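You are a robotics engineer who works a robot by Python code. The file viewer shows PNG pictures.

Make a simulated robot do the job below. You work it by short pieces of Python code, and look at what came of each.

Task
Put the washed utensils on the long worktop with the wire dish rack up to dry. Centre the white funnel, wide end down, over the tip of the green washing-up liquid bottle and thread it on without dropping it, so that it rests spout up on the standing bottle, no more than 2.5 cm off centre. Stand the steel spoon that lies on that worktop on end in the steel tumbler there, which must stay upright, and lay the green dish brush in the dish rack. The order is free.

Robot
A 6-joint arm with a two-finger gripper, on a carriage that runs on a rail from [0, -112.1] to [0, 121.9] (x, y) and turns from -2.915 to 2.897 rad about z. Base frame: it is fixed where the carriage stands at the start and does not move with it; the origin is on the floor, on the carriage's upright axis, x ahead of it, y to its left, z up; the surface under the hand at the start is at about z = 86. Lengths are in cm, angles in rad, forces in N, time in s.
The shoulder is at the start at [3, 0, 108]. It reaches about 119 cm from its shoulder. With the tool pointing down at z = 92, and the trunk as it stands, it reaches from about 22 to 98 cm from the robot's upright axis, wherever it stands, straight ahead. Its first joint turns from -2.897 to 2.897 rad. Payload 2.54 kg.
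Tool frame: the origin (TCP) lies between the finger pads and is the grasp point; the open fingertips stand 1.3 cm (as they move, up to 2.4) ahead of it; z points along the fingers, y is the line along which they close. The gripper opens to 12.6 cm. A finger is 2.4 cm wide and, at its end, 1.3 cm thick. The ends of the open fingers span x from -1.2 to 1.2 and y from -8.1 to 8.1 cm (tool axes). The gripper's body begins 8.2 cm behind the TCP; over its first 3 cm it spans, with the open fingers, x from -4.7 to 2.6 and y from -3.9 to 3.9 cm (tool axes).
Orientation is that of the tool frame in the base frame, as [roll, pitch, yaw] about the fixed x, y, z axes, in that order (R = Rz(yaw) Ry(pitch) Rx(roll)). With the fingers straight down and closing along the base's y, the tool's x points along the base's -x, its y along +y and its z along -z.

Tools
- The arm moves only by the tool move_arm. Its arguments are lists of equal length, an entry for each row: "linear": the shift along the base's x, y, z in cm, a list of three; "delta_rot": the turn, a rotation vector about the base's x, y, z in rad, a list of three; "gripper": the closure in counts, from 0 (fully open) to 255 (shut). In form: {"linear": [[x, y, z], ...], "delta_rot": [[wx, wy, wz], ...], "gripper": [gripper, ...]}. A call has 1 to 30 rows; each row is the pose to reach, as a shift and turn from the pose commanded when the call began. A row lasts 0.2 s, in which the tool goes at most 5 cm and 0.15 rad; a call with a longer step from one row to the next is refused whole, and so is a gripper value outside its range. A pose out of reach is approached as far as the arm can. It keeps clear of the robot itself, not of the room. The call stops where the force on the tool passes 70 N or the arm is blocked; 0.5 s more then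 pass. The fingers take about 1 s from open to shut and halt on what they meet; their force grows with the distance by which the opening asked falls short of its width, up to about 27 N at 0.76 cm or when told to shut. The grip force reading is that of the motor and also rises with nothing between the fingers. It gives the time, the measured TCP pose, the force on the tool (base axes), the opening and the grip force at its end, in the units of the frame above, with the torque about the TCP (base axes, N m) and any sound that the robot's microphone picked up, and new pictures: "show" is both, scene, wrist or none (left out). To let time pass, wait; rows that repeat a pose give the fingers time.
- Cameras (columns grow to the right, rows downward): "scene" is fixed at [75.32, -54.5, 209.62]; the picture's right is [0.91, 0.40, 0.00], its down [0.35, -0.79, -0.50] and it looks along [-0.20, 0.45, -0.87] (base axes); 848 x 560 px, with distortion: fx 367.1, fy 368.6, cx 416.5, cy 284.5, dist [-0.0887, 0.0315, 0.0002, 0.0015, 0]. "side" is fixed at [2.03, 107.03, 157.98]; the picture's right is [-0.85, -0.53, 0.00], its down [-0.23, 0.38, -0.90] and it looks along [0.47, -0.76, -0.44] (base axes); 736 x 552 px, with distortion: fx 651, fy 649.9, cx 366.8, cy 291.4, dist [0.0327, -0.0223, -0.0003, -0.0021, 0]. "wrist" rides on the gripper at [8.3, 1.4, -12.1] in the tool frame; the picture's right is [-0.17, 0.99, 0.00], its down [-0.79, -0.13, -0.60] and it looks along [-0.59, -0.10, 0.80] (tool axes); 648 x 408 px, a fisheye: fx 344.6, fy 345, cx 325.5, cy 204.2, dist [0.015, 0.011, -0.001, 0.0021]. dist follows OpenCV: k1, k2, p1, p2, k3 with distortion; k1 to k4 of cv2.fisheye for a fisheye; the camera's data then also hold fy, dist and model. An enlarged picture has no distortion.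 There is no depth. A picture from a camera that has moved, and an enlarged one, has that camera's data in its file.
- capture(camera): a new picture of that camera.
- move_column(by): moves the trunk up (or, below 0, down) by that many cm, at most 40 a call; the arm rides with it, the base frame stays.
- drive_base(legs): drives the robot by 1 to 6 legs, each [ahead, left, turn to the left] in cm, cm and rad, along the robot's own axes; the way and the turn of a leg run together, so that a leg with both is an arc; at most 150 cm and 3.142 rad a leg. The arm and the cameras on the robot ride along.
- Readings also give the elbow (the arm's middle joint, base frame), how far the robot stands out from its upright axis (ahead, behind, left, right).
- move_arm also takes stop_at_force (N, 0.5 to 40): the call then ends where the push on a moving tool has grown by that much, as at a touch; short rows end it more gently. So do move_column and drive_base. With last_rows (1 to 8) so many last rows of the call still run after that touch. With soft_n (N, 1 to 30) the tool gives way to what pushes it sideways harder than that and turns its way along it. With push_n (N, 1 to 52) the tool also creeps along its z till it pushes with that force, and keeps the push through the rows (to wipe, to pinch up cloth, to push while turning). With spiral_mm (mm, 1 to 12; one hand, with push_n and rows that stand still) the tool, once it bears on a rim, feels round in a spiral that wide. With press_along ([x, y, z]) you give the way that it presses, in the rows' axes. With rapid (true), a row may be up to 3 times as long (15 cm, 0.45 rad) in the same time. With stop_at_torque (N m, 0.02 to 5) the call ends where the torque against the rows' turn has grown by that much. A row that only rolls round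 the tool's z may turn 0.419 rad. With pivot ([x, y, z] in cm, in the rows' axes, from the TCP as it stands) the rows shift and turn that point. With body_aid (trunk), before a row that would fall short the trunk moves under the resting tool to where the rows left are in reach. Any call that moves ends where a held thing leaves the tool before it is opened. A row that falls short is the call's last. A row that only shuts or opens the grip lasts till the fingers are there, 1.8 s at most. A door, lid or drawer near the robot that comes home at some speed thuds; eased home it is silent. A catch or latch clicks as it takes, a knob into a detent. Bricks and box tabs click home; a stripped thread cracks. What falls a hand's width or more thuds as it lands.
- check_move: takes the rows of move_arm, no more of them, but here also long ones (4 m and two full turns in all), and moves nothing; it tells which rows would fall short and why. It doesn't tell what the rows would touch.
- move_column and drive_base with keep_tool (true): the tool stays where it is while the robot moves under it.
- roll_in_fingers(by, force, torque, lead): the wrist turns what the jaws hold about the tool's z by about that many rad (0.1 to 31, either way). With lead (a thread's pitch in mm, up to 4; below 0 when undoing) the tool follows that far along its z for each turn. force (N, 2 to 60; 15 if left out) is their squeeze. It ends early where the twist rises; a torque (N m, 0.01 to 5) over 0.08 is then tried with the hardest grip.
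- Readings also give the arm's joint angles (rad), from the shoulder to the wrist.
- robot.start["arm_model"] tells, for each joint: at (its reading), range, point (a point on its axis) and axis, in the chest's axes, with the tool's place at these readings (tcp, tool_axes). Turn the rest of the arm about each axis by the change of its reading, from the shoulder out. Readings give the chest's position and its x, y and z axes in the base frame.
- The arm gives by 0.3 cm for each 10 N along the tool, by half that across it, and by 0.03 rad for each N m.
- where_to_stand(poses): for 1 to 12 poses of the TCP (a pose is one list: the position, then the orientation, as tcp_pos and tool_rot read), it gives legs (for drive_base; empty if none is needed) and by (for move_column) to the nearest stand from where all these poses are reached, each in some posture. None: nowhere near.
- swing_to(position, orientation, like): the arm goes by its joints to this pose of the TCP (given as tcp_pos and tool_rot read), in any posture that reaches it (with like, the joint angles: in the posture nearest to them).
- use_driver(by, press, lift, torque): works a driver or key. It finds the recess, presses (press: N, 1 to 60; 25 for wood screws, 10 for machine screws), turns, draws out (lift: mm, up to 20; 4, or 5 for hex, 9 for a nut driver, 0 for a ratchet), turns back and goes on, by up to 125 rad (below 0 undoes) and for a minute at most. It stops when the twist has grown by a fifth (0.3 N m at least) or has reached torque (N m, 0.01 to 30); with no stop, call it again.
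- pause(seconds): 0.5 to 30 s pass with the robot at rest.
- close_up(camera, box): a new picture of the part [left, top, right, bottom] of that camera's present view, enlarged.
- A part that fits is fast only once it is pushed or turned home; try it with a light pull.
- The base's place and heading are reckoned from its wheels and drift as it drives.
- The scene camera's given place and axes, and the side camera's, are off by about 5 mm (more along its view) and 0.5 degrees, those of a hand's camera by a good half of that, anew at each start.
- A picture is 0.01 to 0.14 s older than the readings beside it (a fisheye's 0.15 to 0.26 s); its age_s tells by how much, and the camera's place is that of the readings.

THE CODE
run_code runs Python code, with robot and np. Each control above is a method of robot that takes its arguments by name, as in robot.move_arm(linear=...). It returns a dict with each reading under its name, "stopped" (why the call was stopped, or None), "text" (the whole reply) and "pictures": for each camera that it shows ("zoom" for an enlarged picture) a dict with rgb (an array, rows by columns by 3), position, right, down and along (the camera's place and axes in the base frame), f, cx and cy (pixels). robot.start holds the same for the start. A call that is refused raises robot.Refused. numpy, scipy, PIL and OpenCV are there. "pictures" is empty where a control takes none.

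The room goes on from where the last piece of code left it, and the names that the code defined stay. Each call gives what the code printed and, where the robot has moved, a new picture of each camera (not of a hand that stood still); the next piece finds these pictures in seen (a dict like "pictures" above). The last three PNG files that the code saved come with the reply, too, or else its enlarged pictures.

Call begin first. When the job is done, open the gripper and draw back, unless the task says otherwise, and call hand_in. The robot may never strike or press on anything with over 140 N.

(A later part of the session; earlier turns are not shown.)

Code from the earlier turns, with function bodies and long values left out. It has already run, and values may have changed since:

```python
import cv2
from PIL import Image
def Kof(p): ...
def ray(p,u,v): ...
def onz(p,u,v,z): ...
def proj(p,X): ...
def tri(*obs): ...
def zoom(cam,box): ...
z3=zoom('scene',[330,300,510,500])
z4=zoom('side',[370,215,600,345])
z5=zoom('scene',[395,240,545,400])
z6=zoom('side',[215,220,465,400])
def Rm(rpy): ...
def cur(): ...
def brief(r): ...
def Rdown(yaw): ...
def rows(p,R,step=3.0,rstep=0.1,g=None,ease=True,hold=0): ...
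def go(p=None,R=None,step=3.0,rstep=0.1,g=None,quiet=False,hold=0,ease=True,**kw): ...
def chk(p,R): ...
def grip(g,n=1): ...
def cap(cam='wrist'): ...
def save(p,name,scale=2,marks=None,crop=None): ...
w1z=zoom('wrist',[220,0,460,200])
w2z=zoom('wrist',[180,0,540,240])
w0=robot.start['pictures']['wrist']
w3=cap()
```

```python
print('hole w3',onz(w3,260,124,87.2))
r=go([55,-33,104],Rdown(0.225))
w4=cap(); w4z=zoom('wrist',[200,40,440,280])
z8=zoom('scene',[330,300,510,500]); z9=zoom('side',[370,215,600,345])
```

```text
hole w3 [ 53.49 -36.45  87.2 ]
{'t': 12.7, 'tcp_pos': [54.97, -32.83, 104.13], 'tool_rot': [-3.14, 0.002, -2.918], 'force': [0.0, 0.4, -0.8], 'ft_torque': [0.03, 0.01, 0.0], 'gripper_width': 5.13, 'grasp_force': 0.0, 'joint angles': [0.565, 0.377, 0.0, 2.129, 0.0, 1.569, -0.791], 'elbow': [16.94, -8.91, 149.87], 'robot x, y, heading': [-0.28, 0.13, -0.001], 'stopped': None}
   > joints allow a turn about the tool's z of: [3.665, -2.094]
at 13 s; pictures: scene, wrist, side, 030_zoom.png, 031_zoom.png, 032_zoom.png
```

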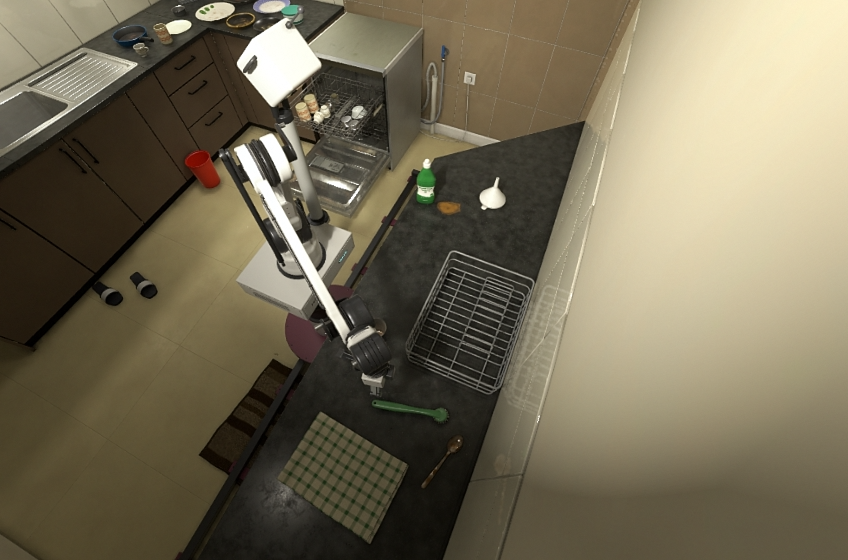

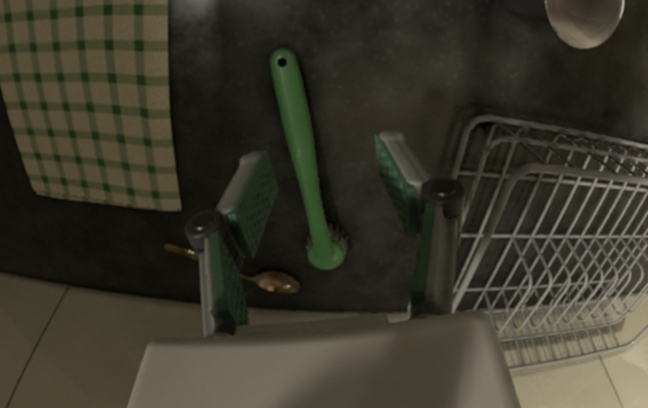

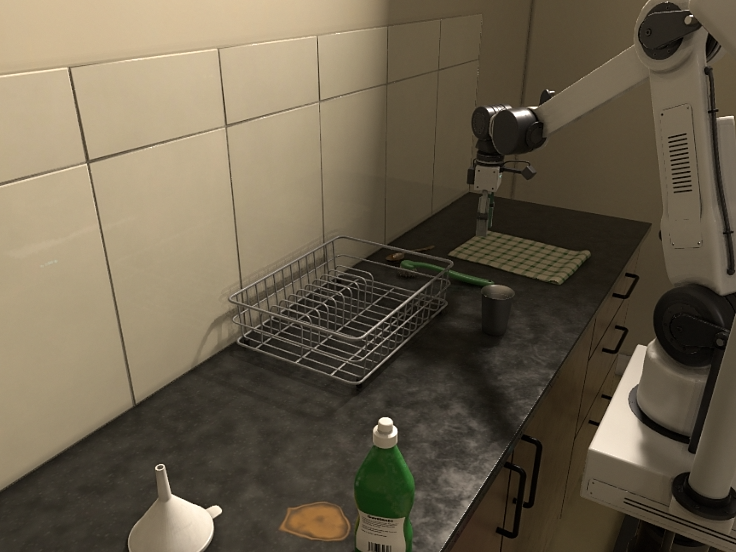

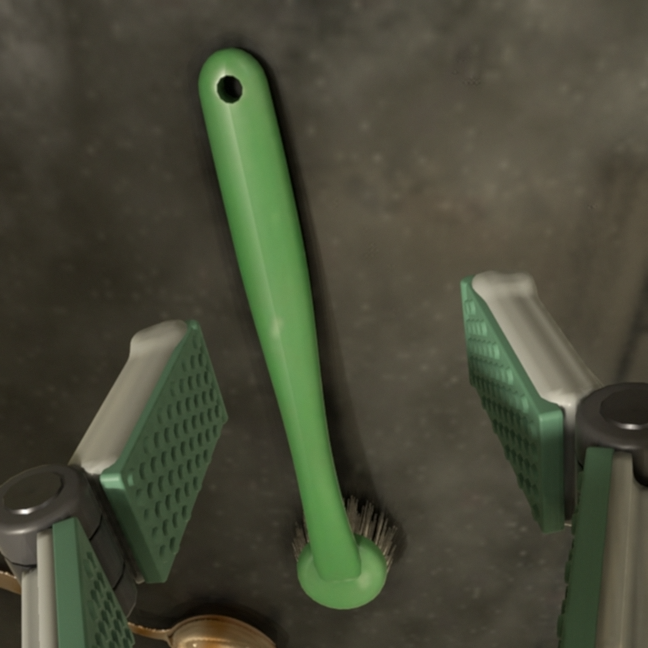

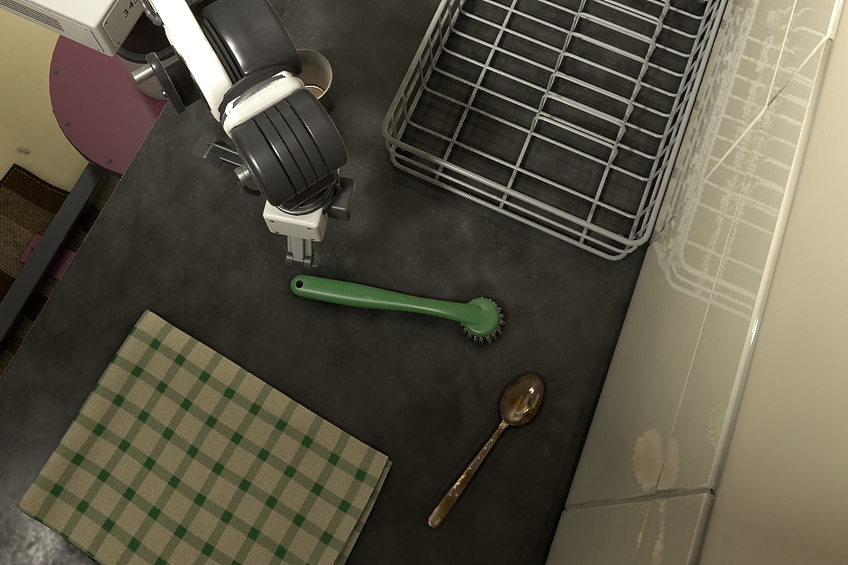

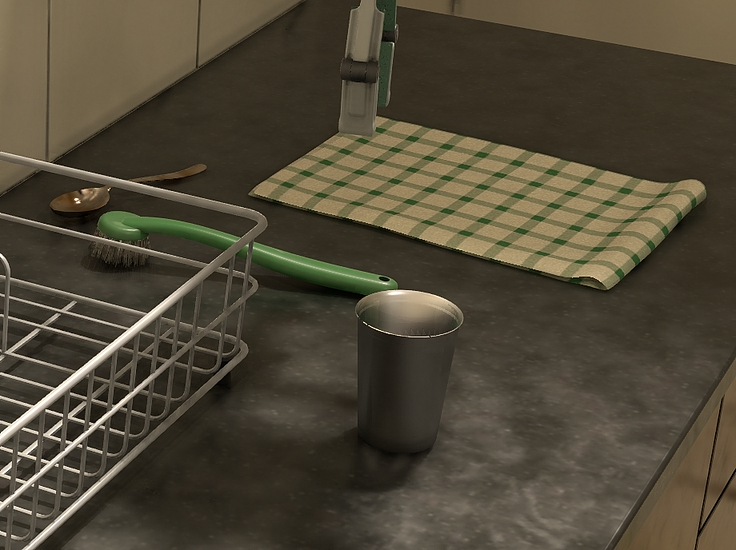

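```python
A=onz(w4z,230,89,87.2); B=onz(w4z,342,572,89.0)
print(A,B,tri((w4z,230,89),(w3,260,124)),tri((w4z,230,89),(z8,299,286),(z9,384,279)),tri((w4z,342,572),(z8,483,316),(z9,120,219)))
ang=np.arctan2(*(B-A)[[1,0]]); print(ang)
G=A+(B-A)*0.47; print(G, onz(w4z,292,370,88.5))
r=go([G[0],G[1],100],Rdown(ang),quiet=True)
r=go([G[0],G[1],93],Rdown(ang),step=2)
w5=cap(); save(w5,'a.png',marks=[[G[0],G[1],88.5],A,B])
```

```text
[ 53.54 -36.66  87.2 ] [ 73.9  -31.68  89.  ] (array([ 53.71, -36.64,  86.64]), [0.09, 0.09]) (array([ 53.33, -36.69,  87.02]), [0.25, 0.78, 0.57]) (array([ 74.26, -31.55,  88.94]), [0.24, 0.47, 0.67])
0.23995584387577543
[ 63.11 -34.32  88.05] [ 63.46 -34.29  88.5 ]
{'t': 16.4, 'tcp_pos': [63.15, -34.46, 93.07], 'tool_rot': [3.141, -0.001, -2.9], 'force': [0.1, -0.7, 0.3], 'ft_torque': [0.01, 0.0, -0.01], 'gripper_width': 5.06, 'grasp_force': 0.2, 'joint angles': [0.52, 0.667, 0.0, 2.265, 0.0, 1.573, -0.761], 'elbow': [27.11, -13.85, 143.13], 'robot x, y, heading': [-0.28, 0.13, -0.001], 'stopped': None}
   > joints allow a turn about the tool's z of: [3.665, -2.094]
at 16 s; pictures: scene, wrist, side, a.png
```

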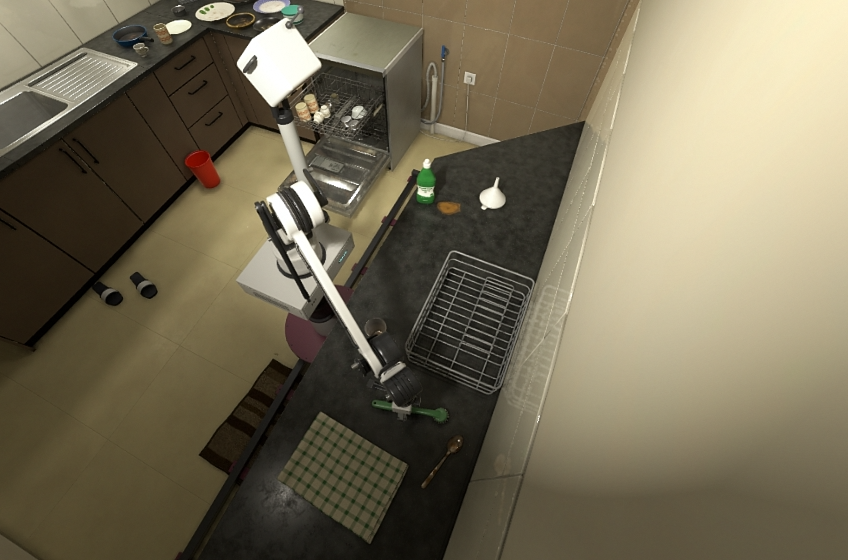

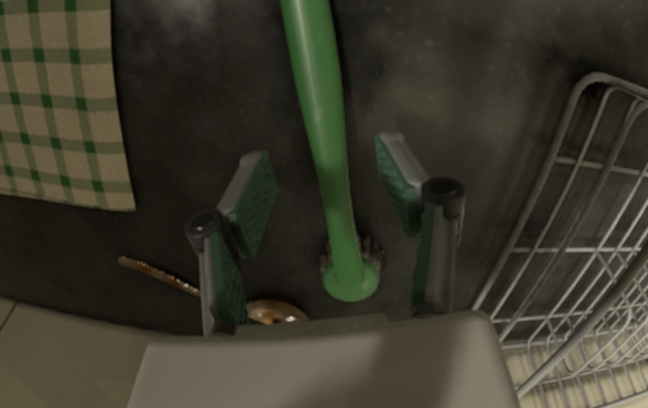

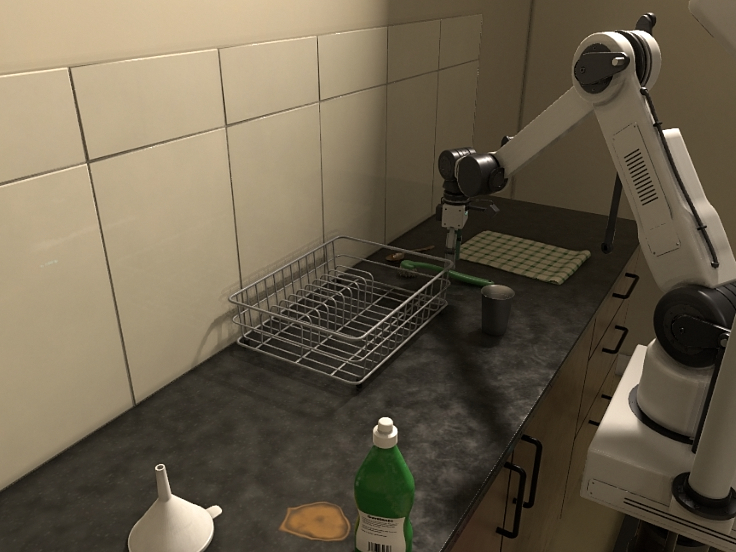

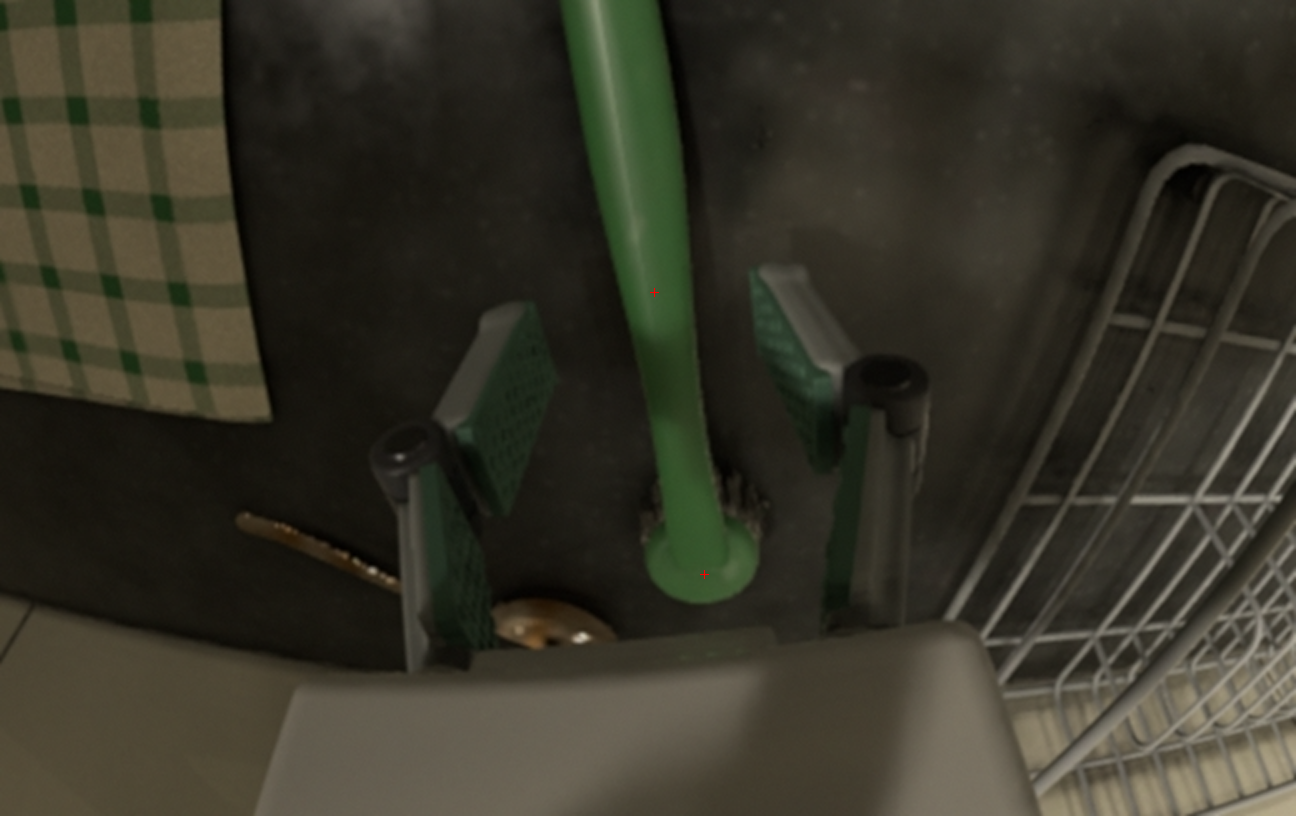

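```python
r=go([G[0],G[1],89.3],Rdown(ang),step=1,stop_at_force=4)
if not r['stopped']:
    r=go([G[0],G[1],87.0],Rdown(ang),step=0.15,ease=False,stop_at_force=3)
zb=zoom('side',[400,225,520,315])
```

```text
{'t': 18.7, 'tcp_pos': [63.2, -34.11, 89.44], 'tool_rot': [3.141, -0.001, -2.9], 'force': [0.8, 0.0, 0.2], 'ft_torque': [-0.01, 0.05, 0.02], 'gripper_width': 5.12, 'grasp_force': 0.2, 'joint angles': [0.517, 0.723, 0.0, 2.339, 0.0, 1.573, -0.759], 'elbow': [28.52, -14.56, 141.48], 'robot x, y, heading': [-0.28, 0.13, -0.001], 'stopped': None}
   > joints allow a turn about the tool's z of: [3.665, -2.094]
{'t': 21.0, 'tcp_pos': [63.02, -34.42, 88.31], 'tool_rot': [3.141, -0.001, -2.9], 'force': [-0.4, 0.2, 0.2], 'ft_torque': [-0.03, 0.03, 0.01], 'gripper_width': 5.09, 'grasp_force': 0.0, 'joint angles': [0.518, 0.737, 0.0, 2.356, 0.0, 1.573, -0.761], 'elbow': [29.22, -14.78, 141.08], 'robot x, y, heading': [-0.28, 0.13, -0.001], 'stopped': "stopped in row 9: the force on the tool changed by as much as was asked; the commanded pose now lies on the row's line, as far along as the tool got"}
   > joints allow a turn about the tool's z of: [3.665, -2.094]
   > stopped in row 9: the force on the tool changed by as much as was asked; the commanded pose now lies on the row's line, as far along as the tool got
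at 21 s; pictures: scene, wrist, side, 040_zoom.png
```

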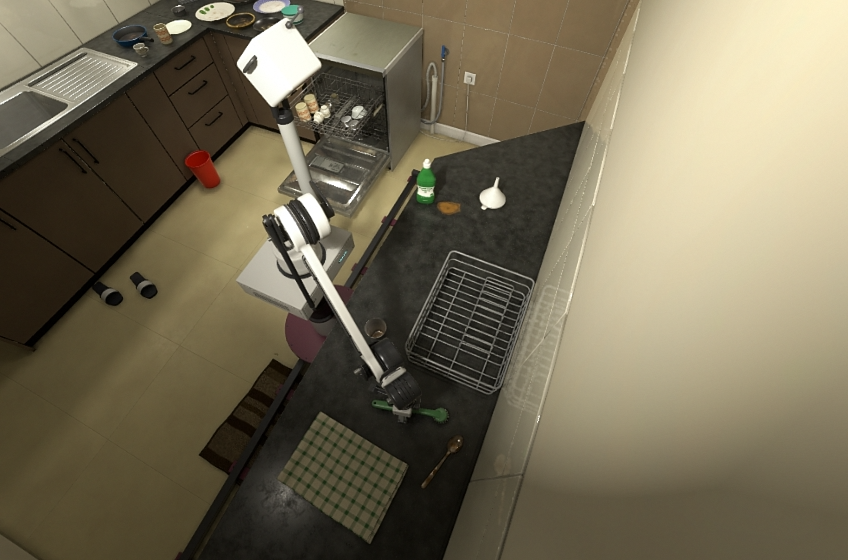

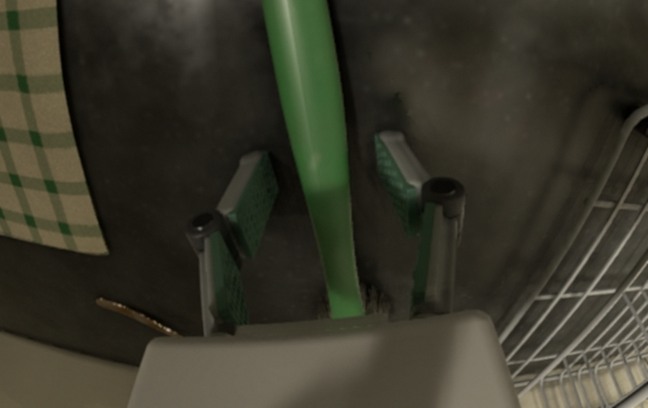

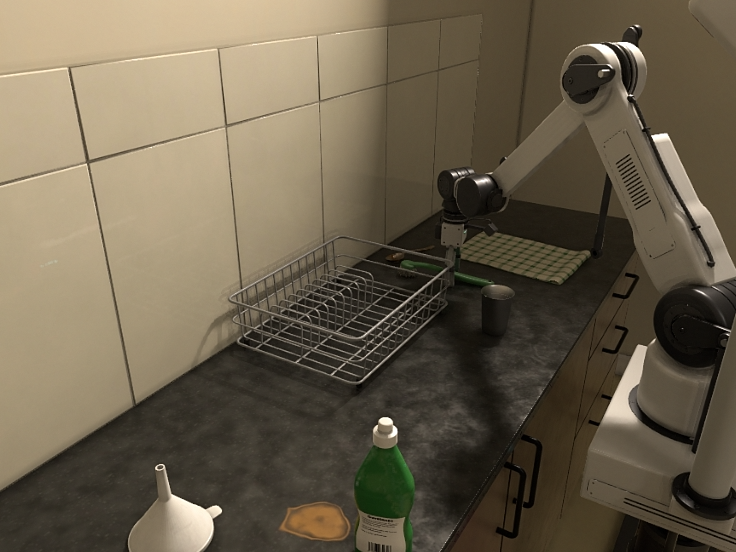

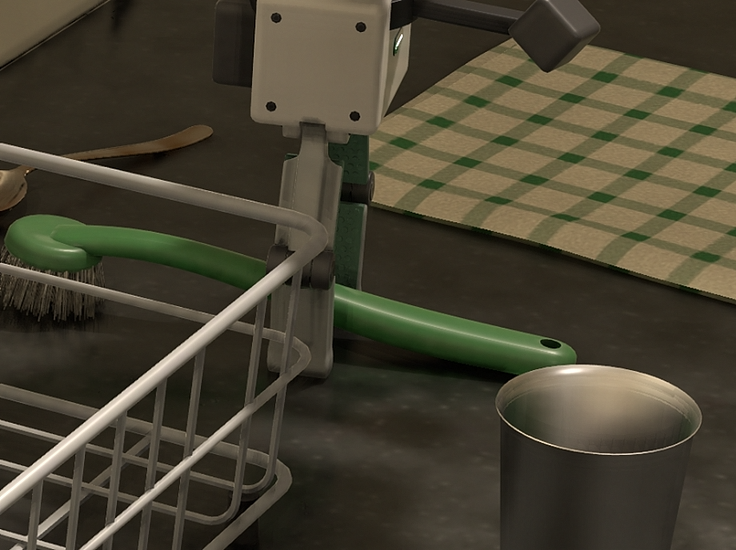

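```python
r=go([G[0],G[1],89.1],Rdown(ang),step=0.5,quiet=True)
for g in (200,255): r=grip(g)
p0,_=cur()
r=go([p0[0],p0[1],93],Rdown(ang),step=1)
zb=zoom('side',[390,215,510,305])
```

```text
{'t': 22.5, 'tcp_pos': [63.16, -34.37, 89.09], 'tool_rot': [3.141, -0.002, -2.907], 'force': [0.6, -0.3, 0.1], 'ft_torque': [-0.01, 0.03, 0.02], 'gripper_width': 2.58, 'grasp_force': 0.0, 'joint angles': [0.518, 0.726, 0.0, 2.34, 0.0, 1.573, -0.75], 'elbow': [28.88, -14.86, 141.33], 'robot x, y, heading': [-0.28, 0.13, -0.001], 'stopped': None}
   > mean force: [0.08, -0.23, -0.11]
   > joints allow a turn about the tool's z of: [3.665, -2.269]
{'t': 23.3, 'tcp_pos': [63.16, -34.37, 89.09], 'tool_rot': [3.141, -0.002, -2.907], 'force': [-0.8, 0.5, -0.7], 'ft_torque': [0.02, -0.01, 0.03], 'gripper_width': 1.95, 'grasp_force': 27.2, 'joint angles': [0.518, 0.726, 0.0, 2.34, 0.0, 1.573, -0.75], 'elbow': [28.88, -14.86, 141.33], 'robot x, y, heading': [-0.28, 0.13, -0.001], 'stopped': None}
   > mean force: [-0.3, 0.18, -0.09]
   > joints allow a turn about the tool's z of: [3.665, -2.269]
{'t': 25.1, 'tcp_pos': [63.33, -34.16, 92.96], 'tool_rot': [-3.14, -0.003, -2.899], 'force': [0.5, -0.7, -1.3], 'ft_torque': [0.03, 0.06, -0.04], 'gripper_width': 1.95, 'grasp_force': 26.8, 'joint angles': [0.517, 0.667, 0.0, 2.269, -0.002, 1.574, -0.759], 'elbow': [26.99, -13.53, 143.04], 'robot x, y, heading': [-0.28, 0.13, -0.001], 'stopped': None}
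   > joints allow a turn about the tool's z of: [3.665, -2.094]
at 25 s; pictures: scene, wrist, side, 046_zoom.png
```

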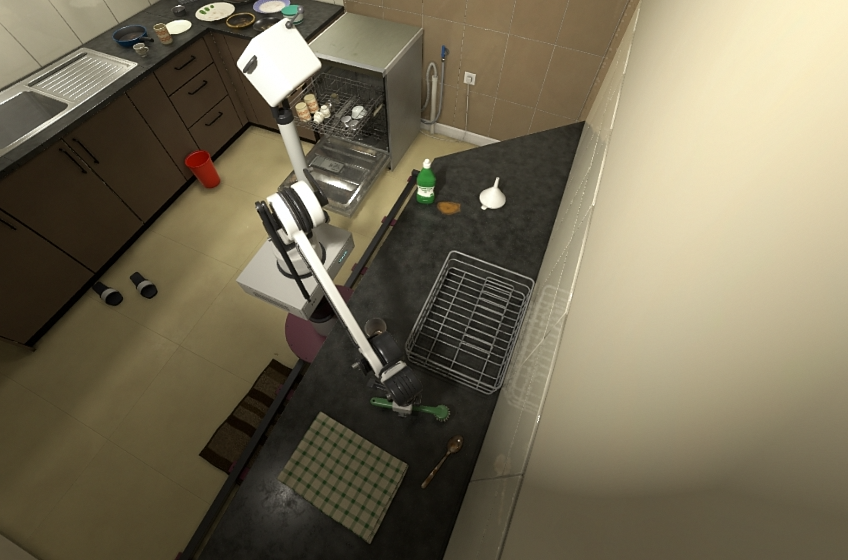

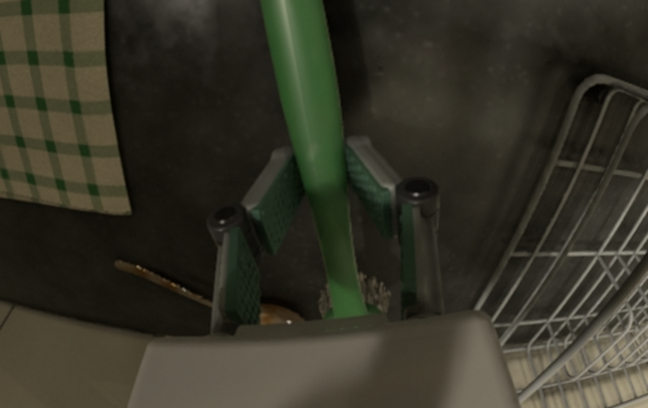

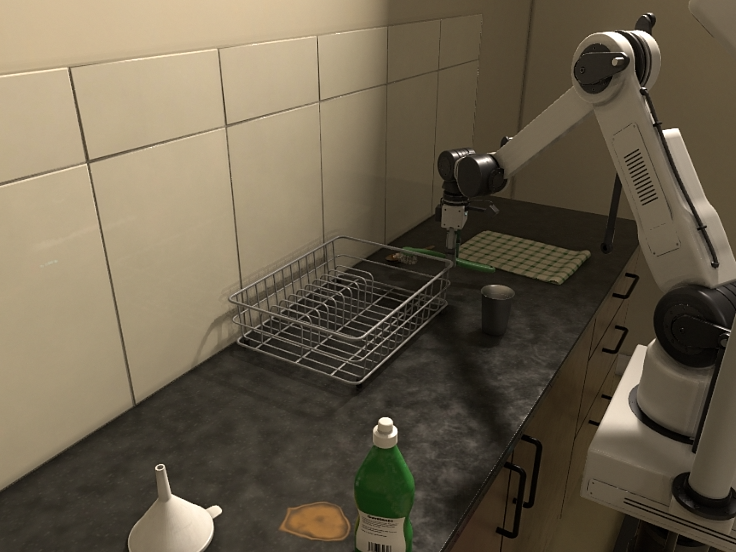

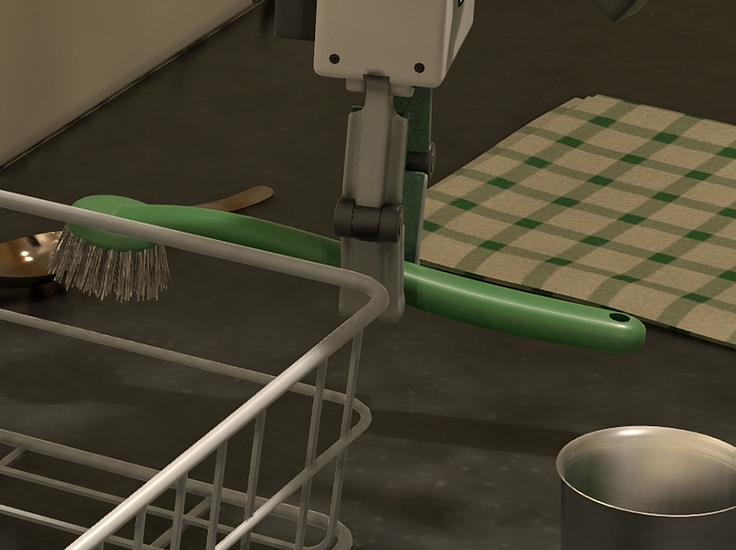

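```python
r=go([63.3,-34.2,108],Rdown(ang),quiet=True)
r=go([64,0,108],Rdown(np.pi/2))
w6=cap(); 
z10=zoom('scene',[395,240,545,400]); z11=zoom('side',[215,190,465,400]); w6z=zoom('wrist',[150,0,500,330])
```

```text
{'t': 31.2, 'tcp_pos': [64.18, -0.09, 107.93], 'tool_rot': [-3.141, 0.005, -1.576], 'force': [-0.8, 0.5, -0.2], 'ft_torque': [-0.04, -0.03, 0.01], 'gripper_width': 1.95, 'grasp_force': 26.5, 'joint angles': [0.003, 0.326, 0.0, 2.042, 0.005, 1.571, -1.569], 'elbow': [17.04, 0.01, 150.21], 'robot x, y, heading': [-0.28, 0.13, -0.001], 'stopped': None}
   > joints allow a turn about the tool's z of: [4.538, -1.396]
at 31 s; pictures: scene, wrist, side, 051_zoom.png, 052_zoom.png, 053_zoom.png
```

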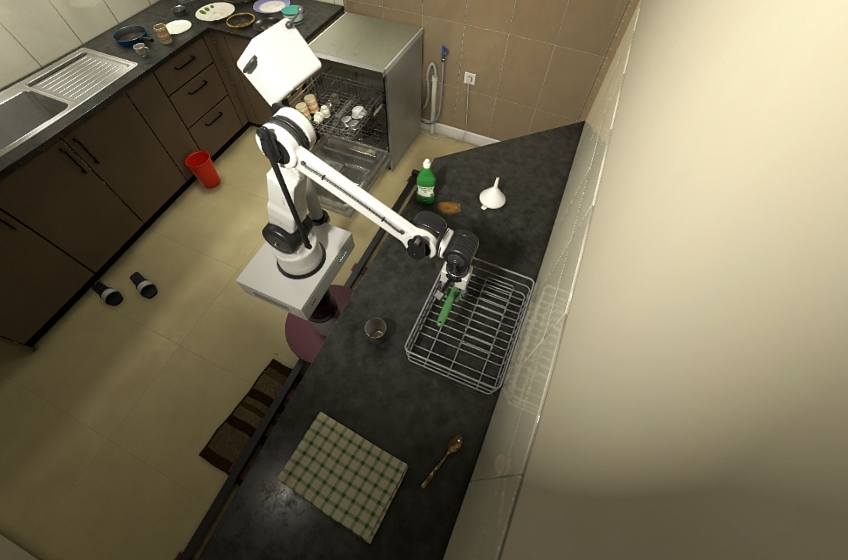

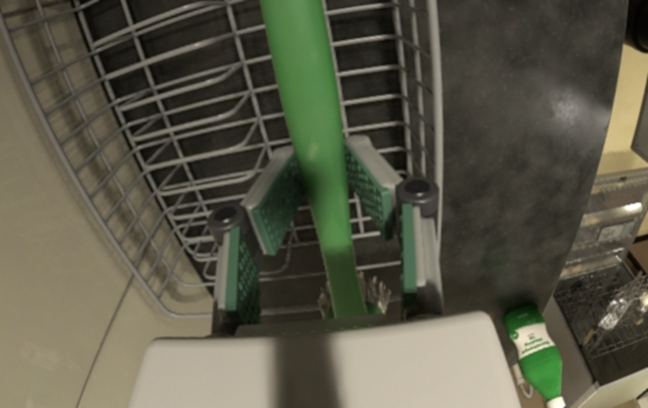

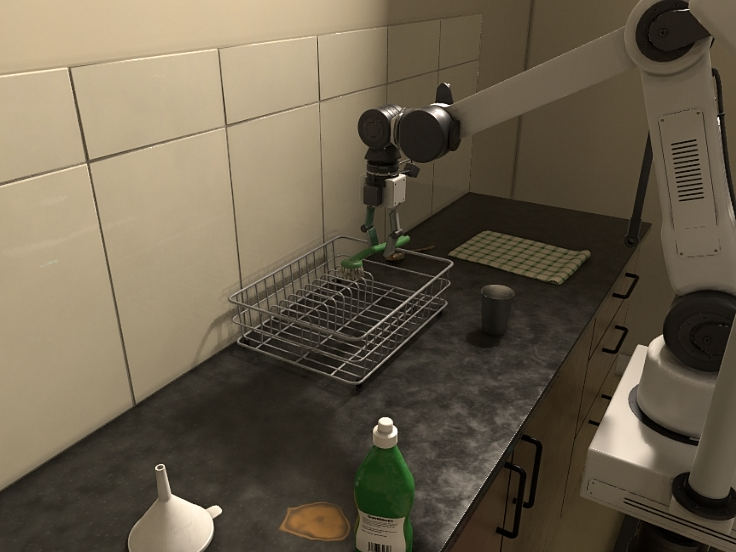

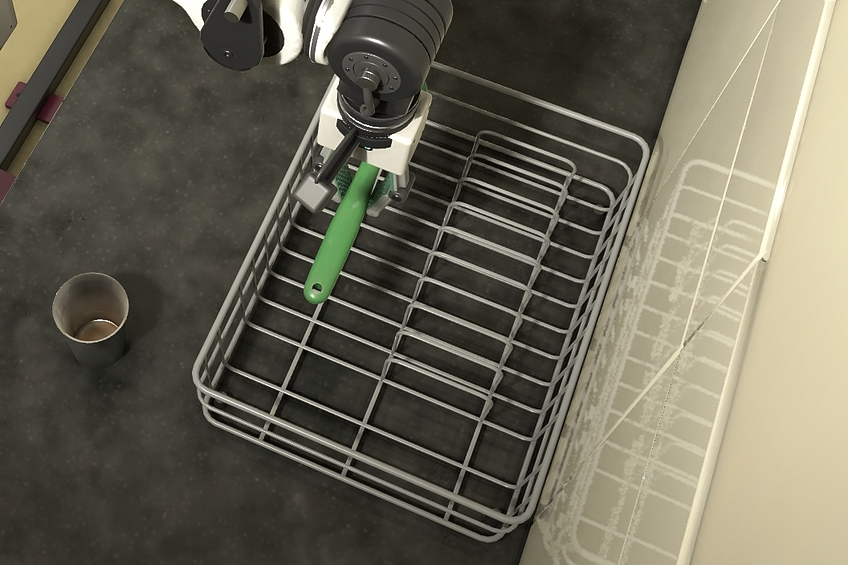

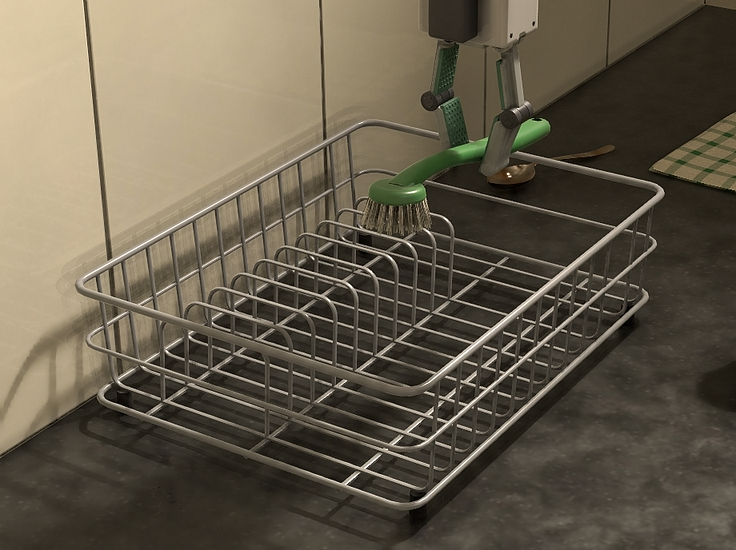

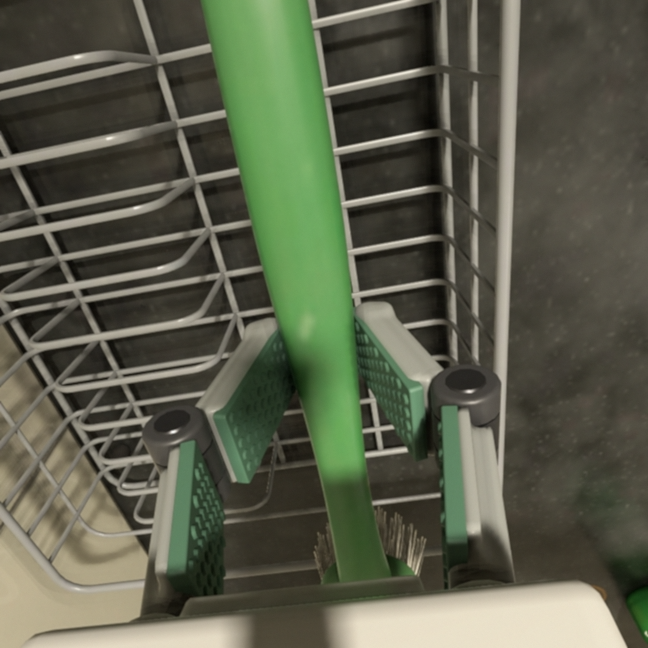

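```python
print(tri((z5,263,438),(z6,524,213)),tri((z5,404,114),(z6,342,465)))
zz=88.0
for u,v in [(402,114),(395,133),(385,155),(377,177),(367,199),(357,222),(346,245),(335,269),(324,294),(313,319),(302,345),(283,391),(263,438)]: print(onz(z5,u,v,zz))
print('wrist')
for u,v in [(318,24),(329,92),(338,151),(346,204),(353,252),(358,292),(158,61),(177,124),(195,179),(210,230),(222,276),(440,68),(443,134)]: print(onz(w6z,u,v,zz))
print(onz(w6z,505,70,97.5),onz(w6z,505,250,97.5))
```

```text
(array([ 66.33, -17.03,  89.23]), [4.12, 4.12]) (array([62.57, 21.49, 88.36]), [0.15, 0.15])
[62.2  21.54 88.  ]
[62.34 18.91 88.  ]
[62.31 15.84 88.  ]
[62.48 12.92 88.  ]
[62.45  9.96 88.  ]
[62.47  6.95 88.  ]
[62.39  3.96 88.  ]
[62.35  0.92 88.  ]
[62.35 -2.17 88.  ]
[62.35 -5.18 88.  ]
[62.4  -8.24 88.  ]
[ 62.51 -13.47  88.  ]
[ 62.58 -18.65  88.  ]
wrist
[62.95 -8.27 88.  ]
[62.89 -5.3  88.  ]
[62.86 -2.37 88.  ]
[62.84  0.59 88.  ]
[62.83  3.59 88.  ]
[62.88  6.36 88.  ]
[71.4  -8.16 88.  ]
[71.41 -5.23 88.  ]
[71.35 -2.33 88.  ]
[71.38  0.69 88.  ]
[71.52  3.71 88.  ]
[57.   -5.37 88.  ]
[56.95 -2.23 88.  ]
[56.32 -5.8  97.5 ] [56.06  1.1  97.5 ]
at 31 s; pictures: none, as the robot has not moved
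```

```python
r=go([63.4,1.3,101],Rdown(np.pi/2),step=2,quiet=True)
r=go([63.4,1.3,93],Rdown(np.pi/2),step=1,stop_at_force=4)
if not r['stopped']:
    r=go([63.4,1.3,90.3],Rdown(np.pi/2),step=0.15,ease=False,stop_at_force=2)
z10=zoom('scene',[410,255,510,355]); z11=zoom('side',[300,260,450,380])
```

```text
{'t': 37.0, 'tcp_pos': [63.54, 1.14, 92.96], 'tool_rot': [3.132, 0.0, -1.566], 'force': [-0.5, -0.6, -1.2], 'ft_torque': [0.0, -0.03, -0.01], 'gripper_width': 1.95, 'grasp_force': 26.6, 'joint angles': [-0.019, 0.525, 0.0, 2.386, 0.002, 1.58, -1.553], 'elbow': [25.3, 0.54, 146.61], 'robot x, y, heading': [-0.28, 0.13, -0.001], 'stopped': None}
   > joints allow a turn about the tool's z of: [4.538, -1.396]
{'t': 40.1, 'tcp_pos': [63.36, 1.33, 91.5], 'tool_rot': [-3.141, -0.001, -1.574], 'force': [-0.5, 0.5, 0.1], 'ft_torque': [-0.05, 0.01, -0.01], 'gripper_width': 1.95, 'grasp_force': 26.4, 'joint angles': [-0.021, 0.546, 0.0, 2.423, 0.0, 1.571, -1.546], 'elbow': [26.14, 0.44, 146.45], 'robot x, y, heading': [-0.28, 0.13, -0.001], 'stopped': "stopped in row 13: the force on the tool changed by as much as was asked; the commanded pose now lies on the row's line, as far along as the tool got"}
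   > joints allow a turn about the tool's z of: [4.538, -1.396]
   > stopped in row 13: the force on the tool changed by as much as was asked; the commanded pose now lies on the row's line, as far along as the tool got
at 40 s; pictures: scene, wrist, side, 058_zoom.png, 059_zoom.png
```

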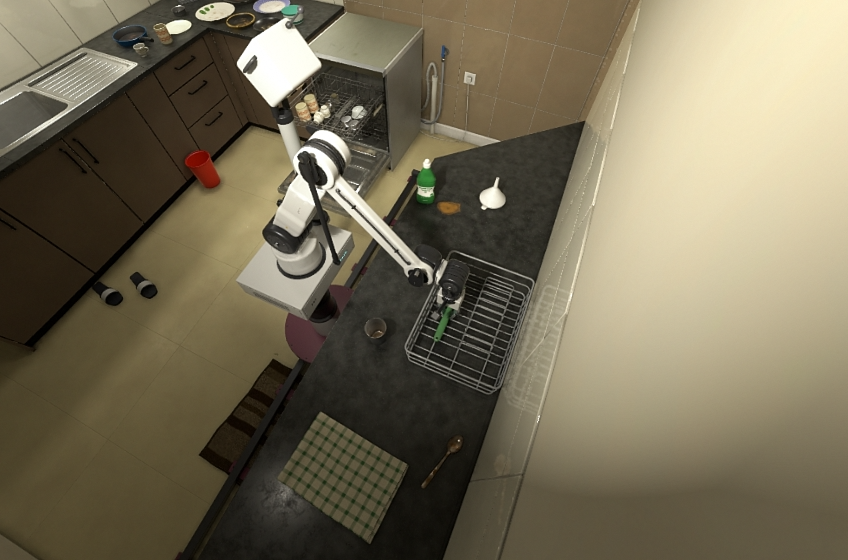

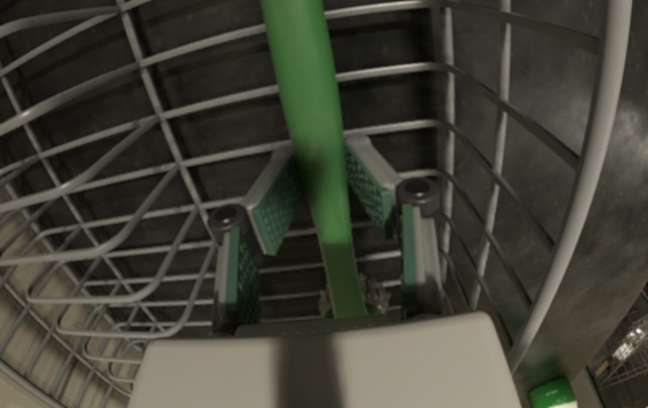

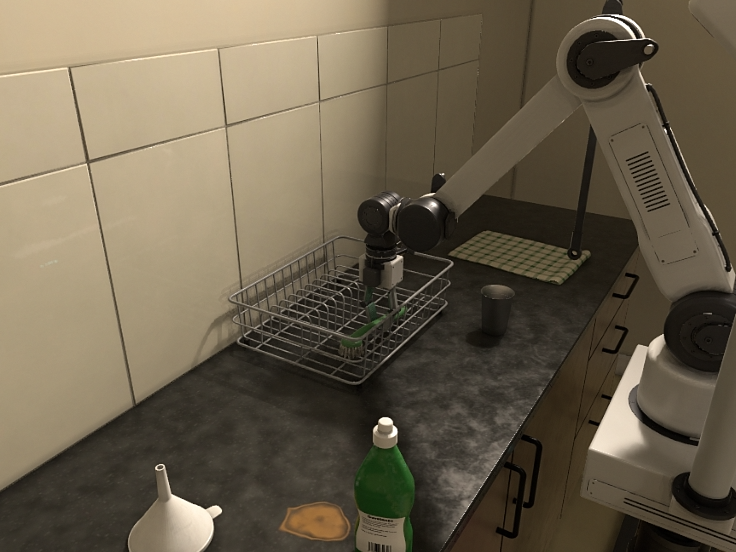

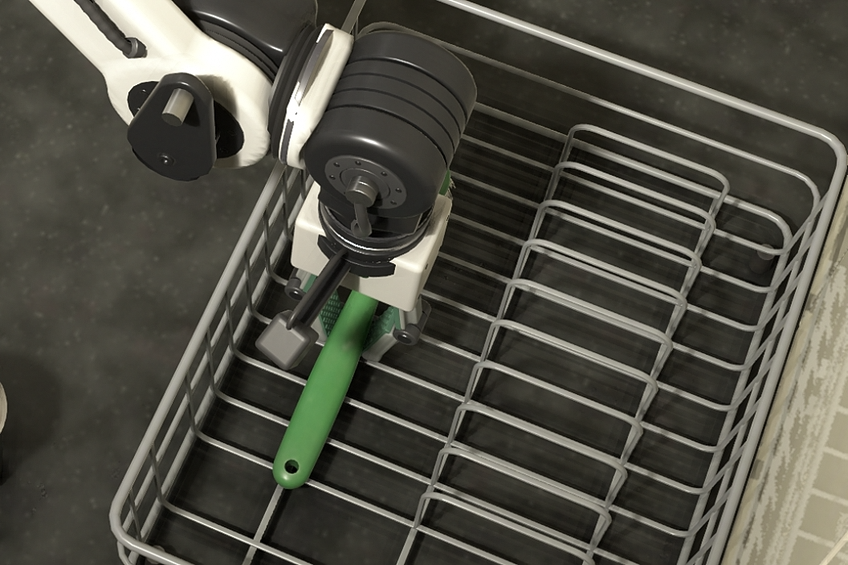

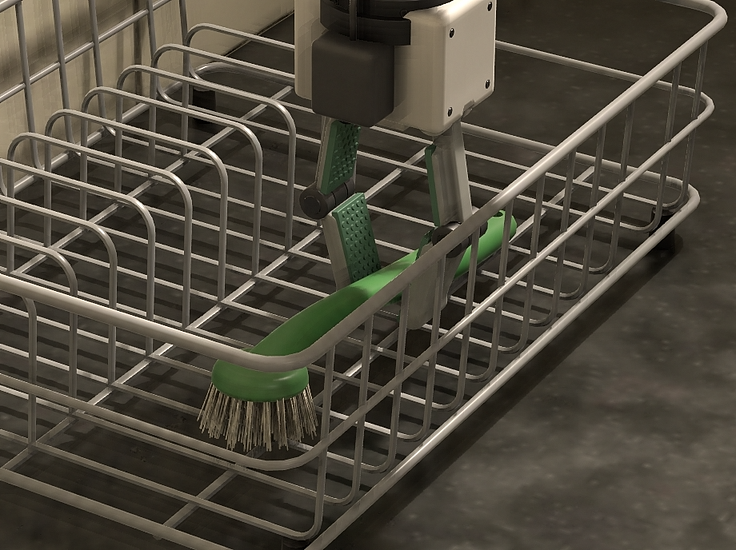

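```python
r=grip(205); r=grip(165)
p0,_=cur()
r=go([p0[0],p0[1],97],Rdown(np.pi/2),step=1,stop_at_force=5,quiet=True); print(r['stopped'])
r=go([p0[0],p0[1],112],Rdown(np.pi/2))
z10=zoom('scene',[410,255,510,355]); z11=zoom('side',[300,260,450,380])
```

```text
{'t': 40.7, 'tcp_pos': [63.34, 1.45, 91.43], 'tool_rot': [-3.141, -0.001, -1.574], 'force': [-0.6, 0.2, -0.2], 'ft_torque': [-0.01, -0.01, 0.0], 'gripper_width': 2.28, 'grasp_force': 0.0, 'joint angles': [-0.023, 0.546, 0.0, 2.424, 0.0, 1.571, -1.545], 'elbow': [26.14, 0.44, 146.45], 'robot x, y, heading': [-0.28, 0.13, -0.001], 'stopped': None}
   > mean force: [-0.3, 0.08, 0.09]
   > joints allow a turn about the tool's z of: [4.538, -1.396]
{'t': 41.3, 'tcp_pos': [63.34, 1.45, 91.43], 'tool_rot': [-3.141, -0.001, -1.574], 'force': [-0.8, -0.2, 0.5], 'ft_torque': [-0.03, 0.0, 0.0], 'gripper_width': 4.26, 'grasp_force': 0.1, 'joint angles': [-0.023, 0.546, 0.0, 2.424, 0.0, 1.571, -1.545], 'elbow': [26.14, 0.44, 146.45], 'robot x, y, heading': [-0.28, 0.13, -0.001], 'stopped': None}
   > mean force: [0.07, -0.06, -0.22]
   > joints allow a turn about the tool's z of: [4.538, -1.396]
None
{'t': 46.3, 'tcp_pos': [63.27, 1.36, 111.75], 'tool_rot': [-3.142, -0.001, -1.564], 'force': [0.1, 0.0, -0.9], 'ft_torque': [-0.02, 0.0, -0.01], 'gripper_width': 4.33, 'grasp_force': 0.0, 'joint angles': [-0.023, 0.274, 0.0, 1.958, 0.0, 1.571, -1.553], 'elbow': [14.93, 0.4, 150.98], 'robot x, y, heading': [-0.28, 0.13, -0.001], 'stopped': None}
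   > joints allow a turn about the tool's z of: [4.538, -1.396]
at 46 s; pictures: scene, wrist, side, 065_zoom.png, 066_zoom.png
```

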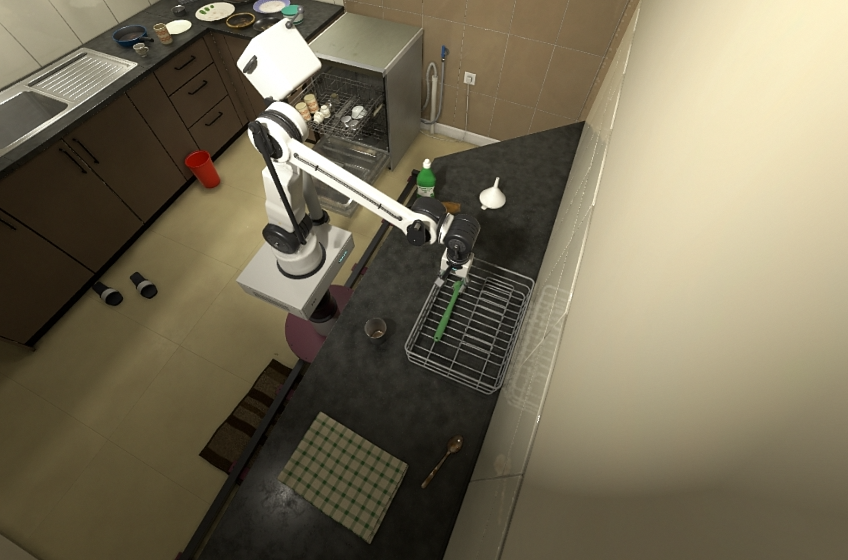

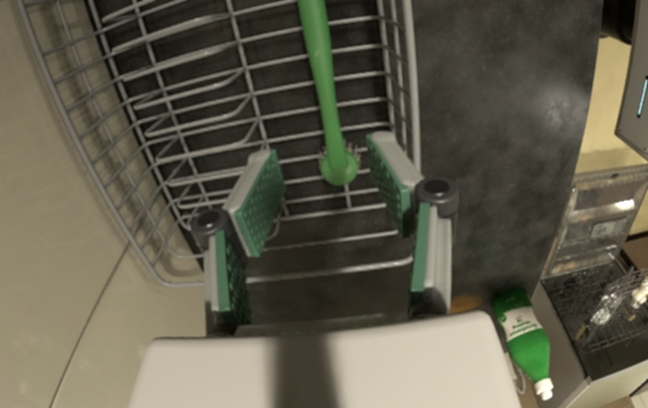

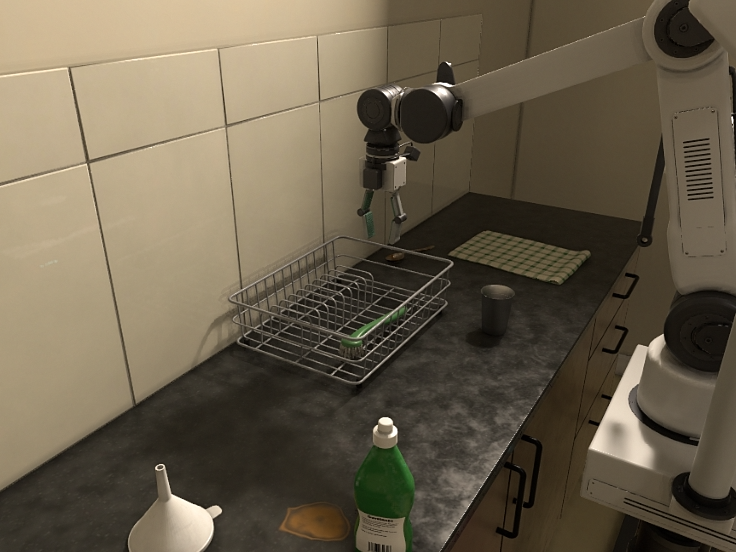

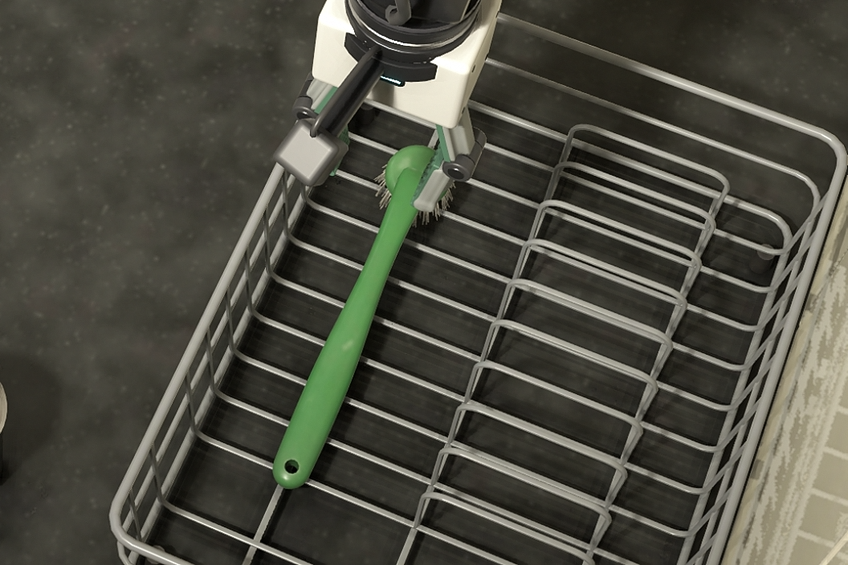

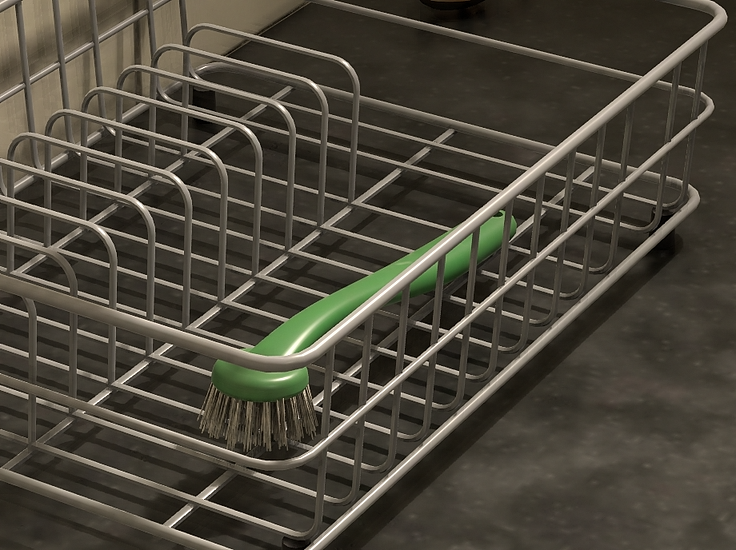

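```python
print('rod end',tri((seen['scene'],300,225),(seen['side'],646,240)))
r=go([52,-14,112],Rdown(0.6),quiet=True,g=100)
r=go([43,-15.5,108],Rdown(0))
t1=zoom('wrist',[240,0,440,200])
r=go([33,-15.5,106],Rdown(0))
t2=zoom('wrist',[230,110,430,310])
```

```text
rod end (array([ 13.83,  -2.21, 118.83]), [1.81, 1.81])
{'t': 51.8, 'tcp_pos': [42.86, -15.52, 107.96], 'tool_rot': [-3.139, 0.006, 3.136], 'force': [0.1, 0.3, -0.3], 'ft_torque': [0.02, -0.03, 0.02], 'gripper_width': 7.51, 'grasp_force': 0.1, 'joint angles': [0.37, -0.061, 0.0, 2.107, 0.002, 1.566, -0.367], 'elbow': [0.26, 1.33, 152.36], 'robot x, y, heading': [-0.28, 0.13, -0.001], 'stopped': None}
   > joints allow a turn about the tool's z of: [3.316, -2.618]
{'t': 53.7, 'tcp_pos': [33.11, -15.43, 105.96], 'tool_rot': [3.138, -0.007, -3.138], 'force': [0.0, -0.5, -0.1], 'ft_torque': [0.03, -0.01, 0.0], 'gripper_width': 7.51, 'grasp_force': 0.1, 'joint angles': [0.476, -0.251, 0.0, 2.124, 0.0, 1.576, -0.48], 'elbow': [-6.94, 5.14, 151.27], 'robot x, y, heading': [-0.28, 0.13, -0.001], 'stopped': None}
   > joints allow a turn about the tool's z of: [3.491, -2.443]
at 54 s; pictures: scene, wrist, side, 070_zoom.png, 072_zoom.png
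```

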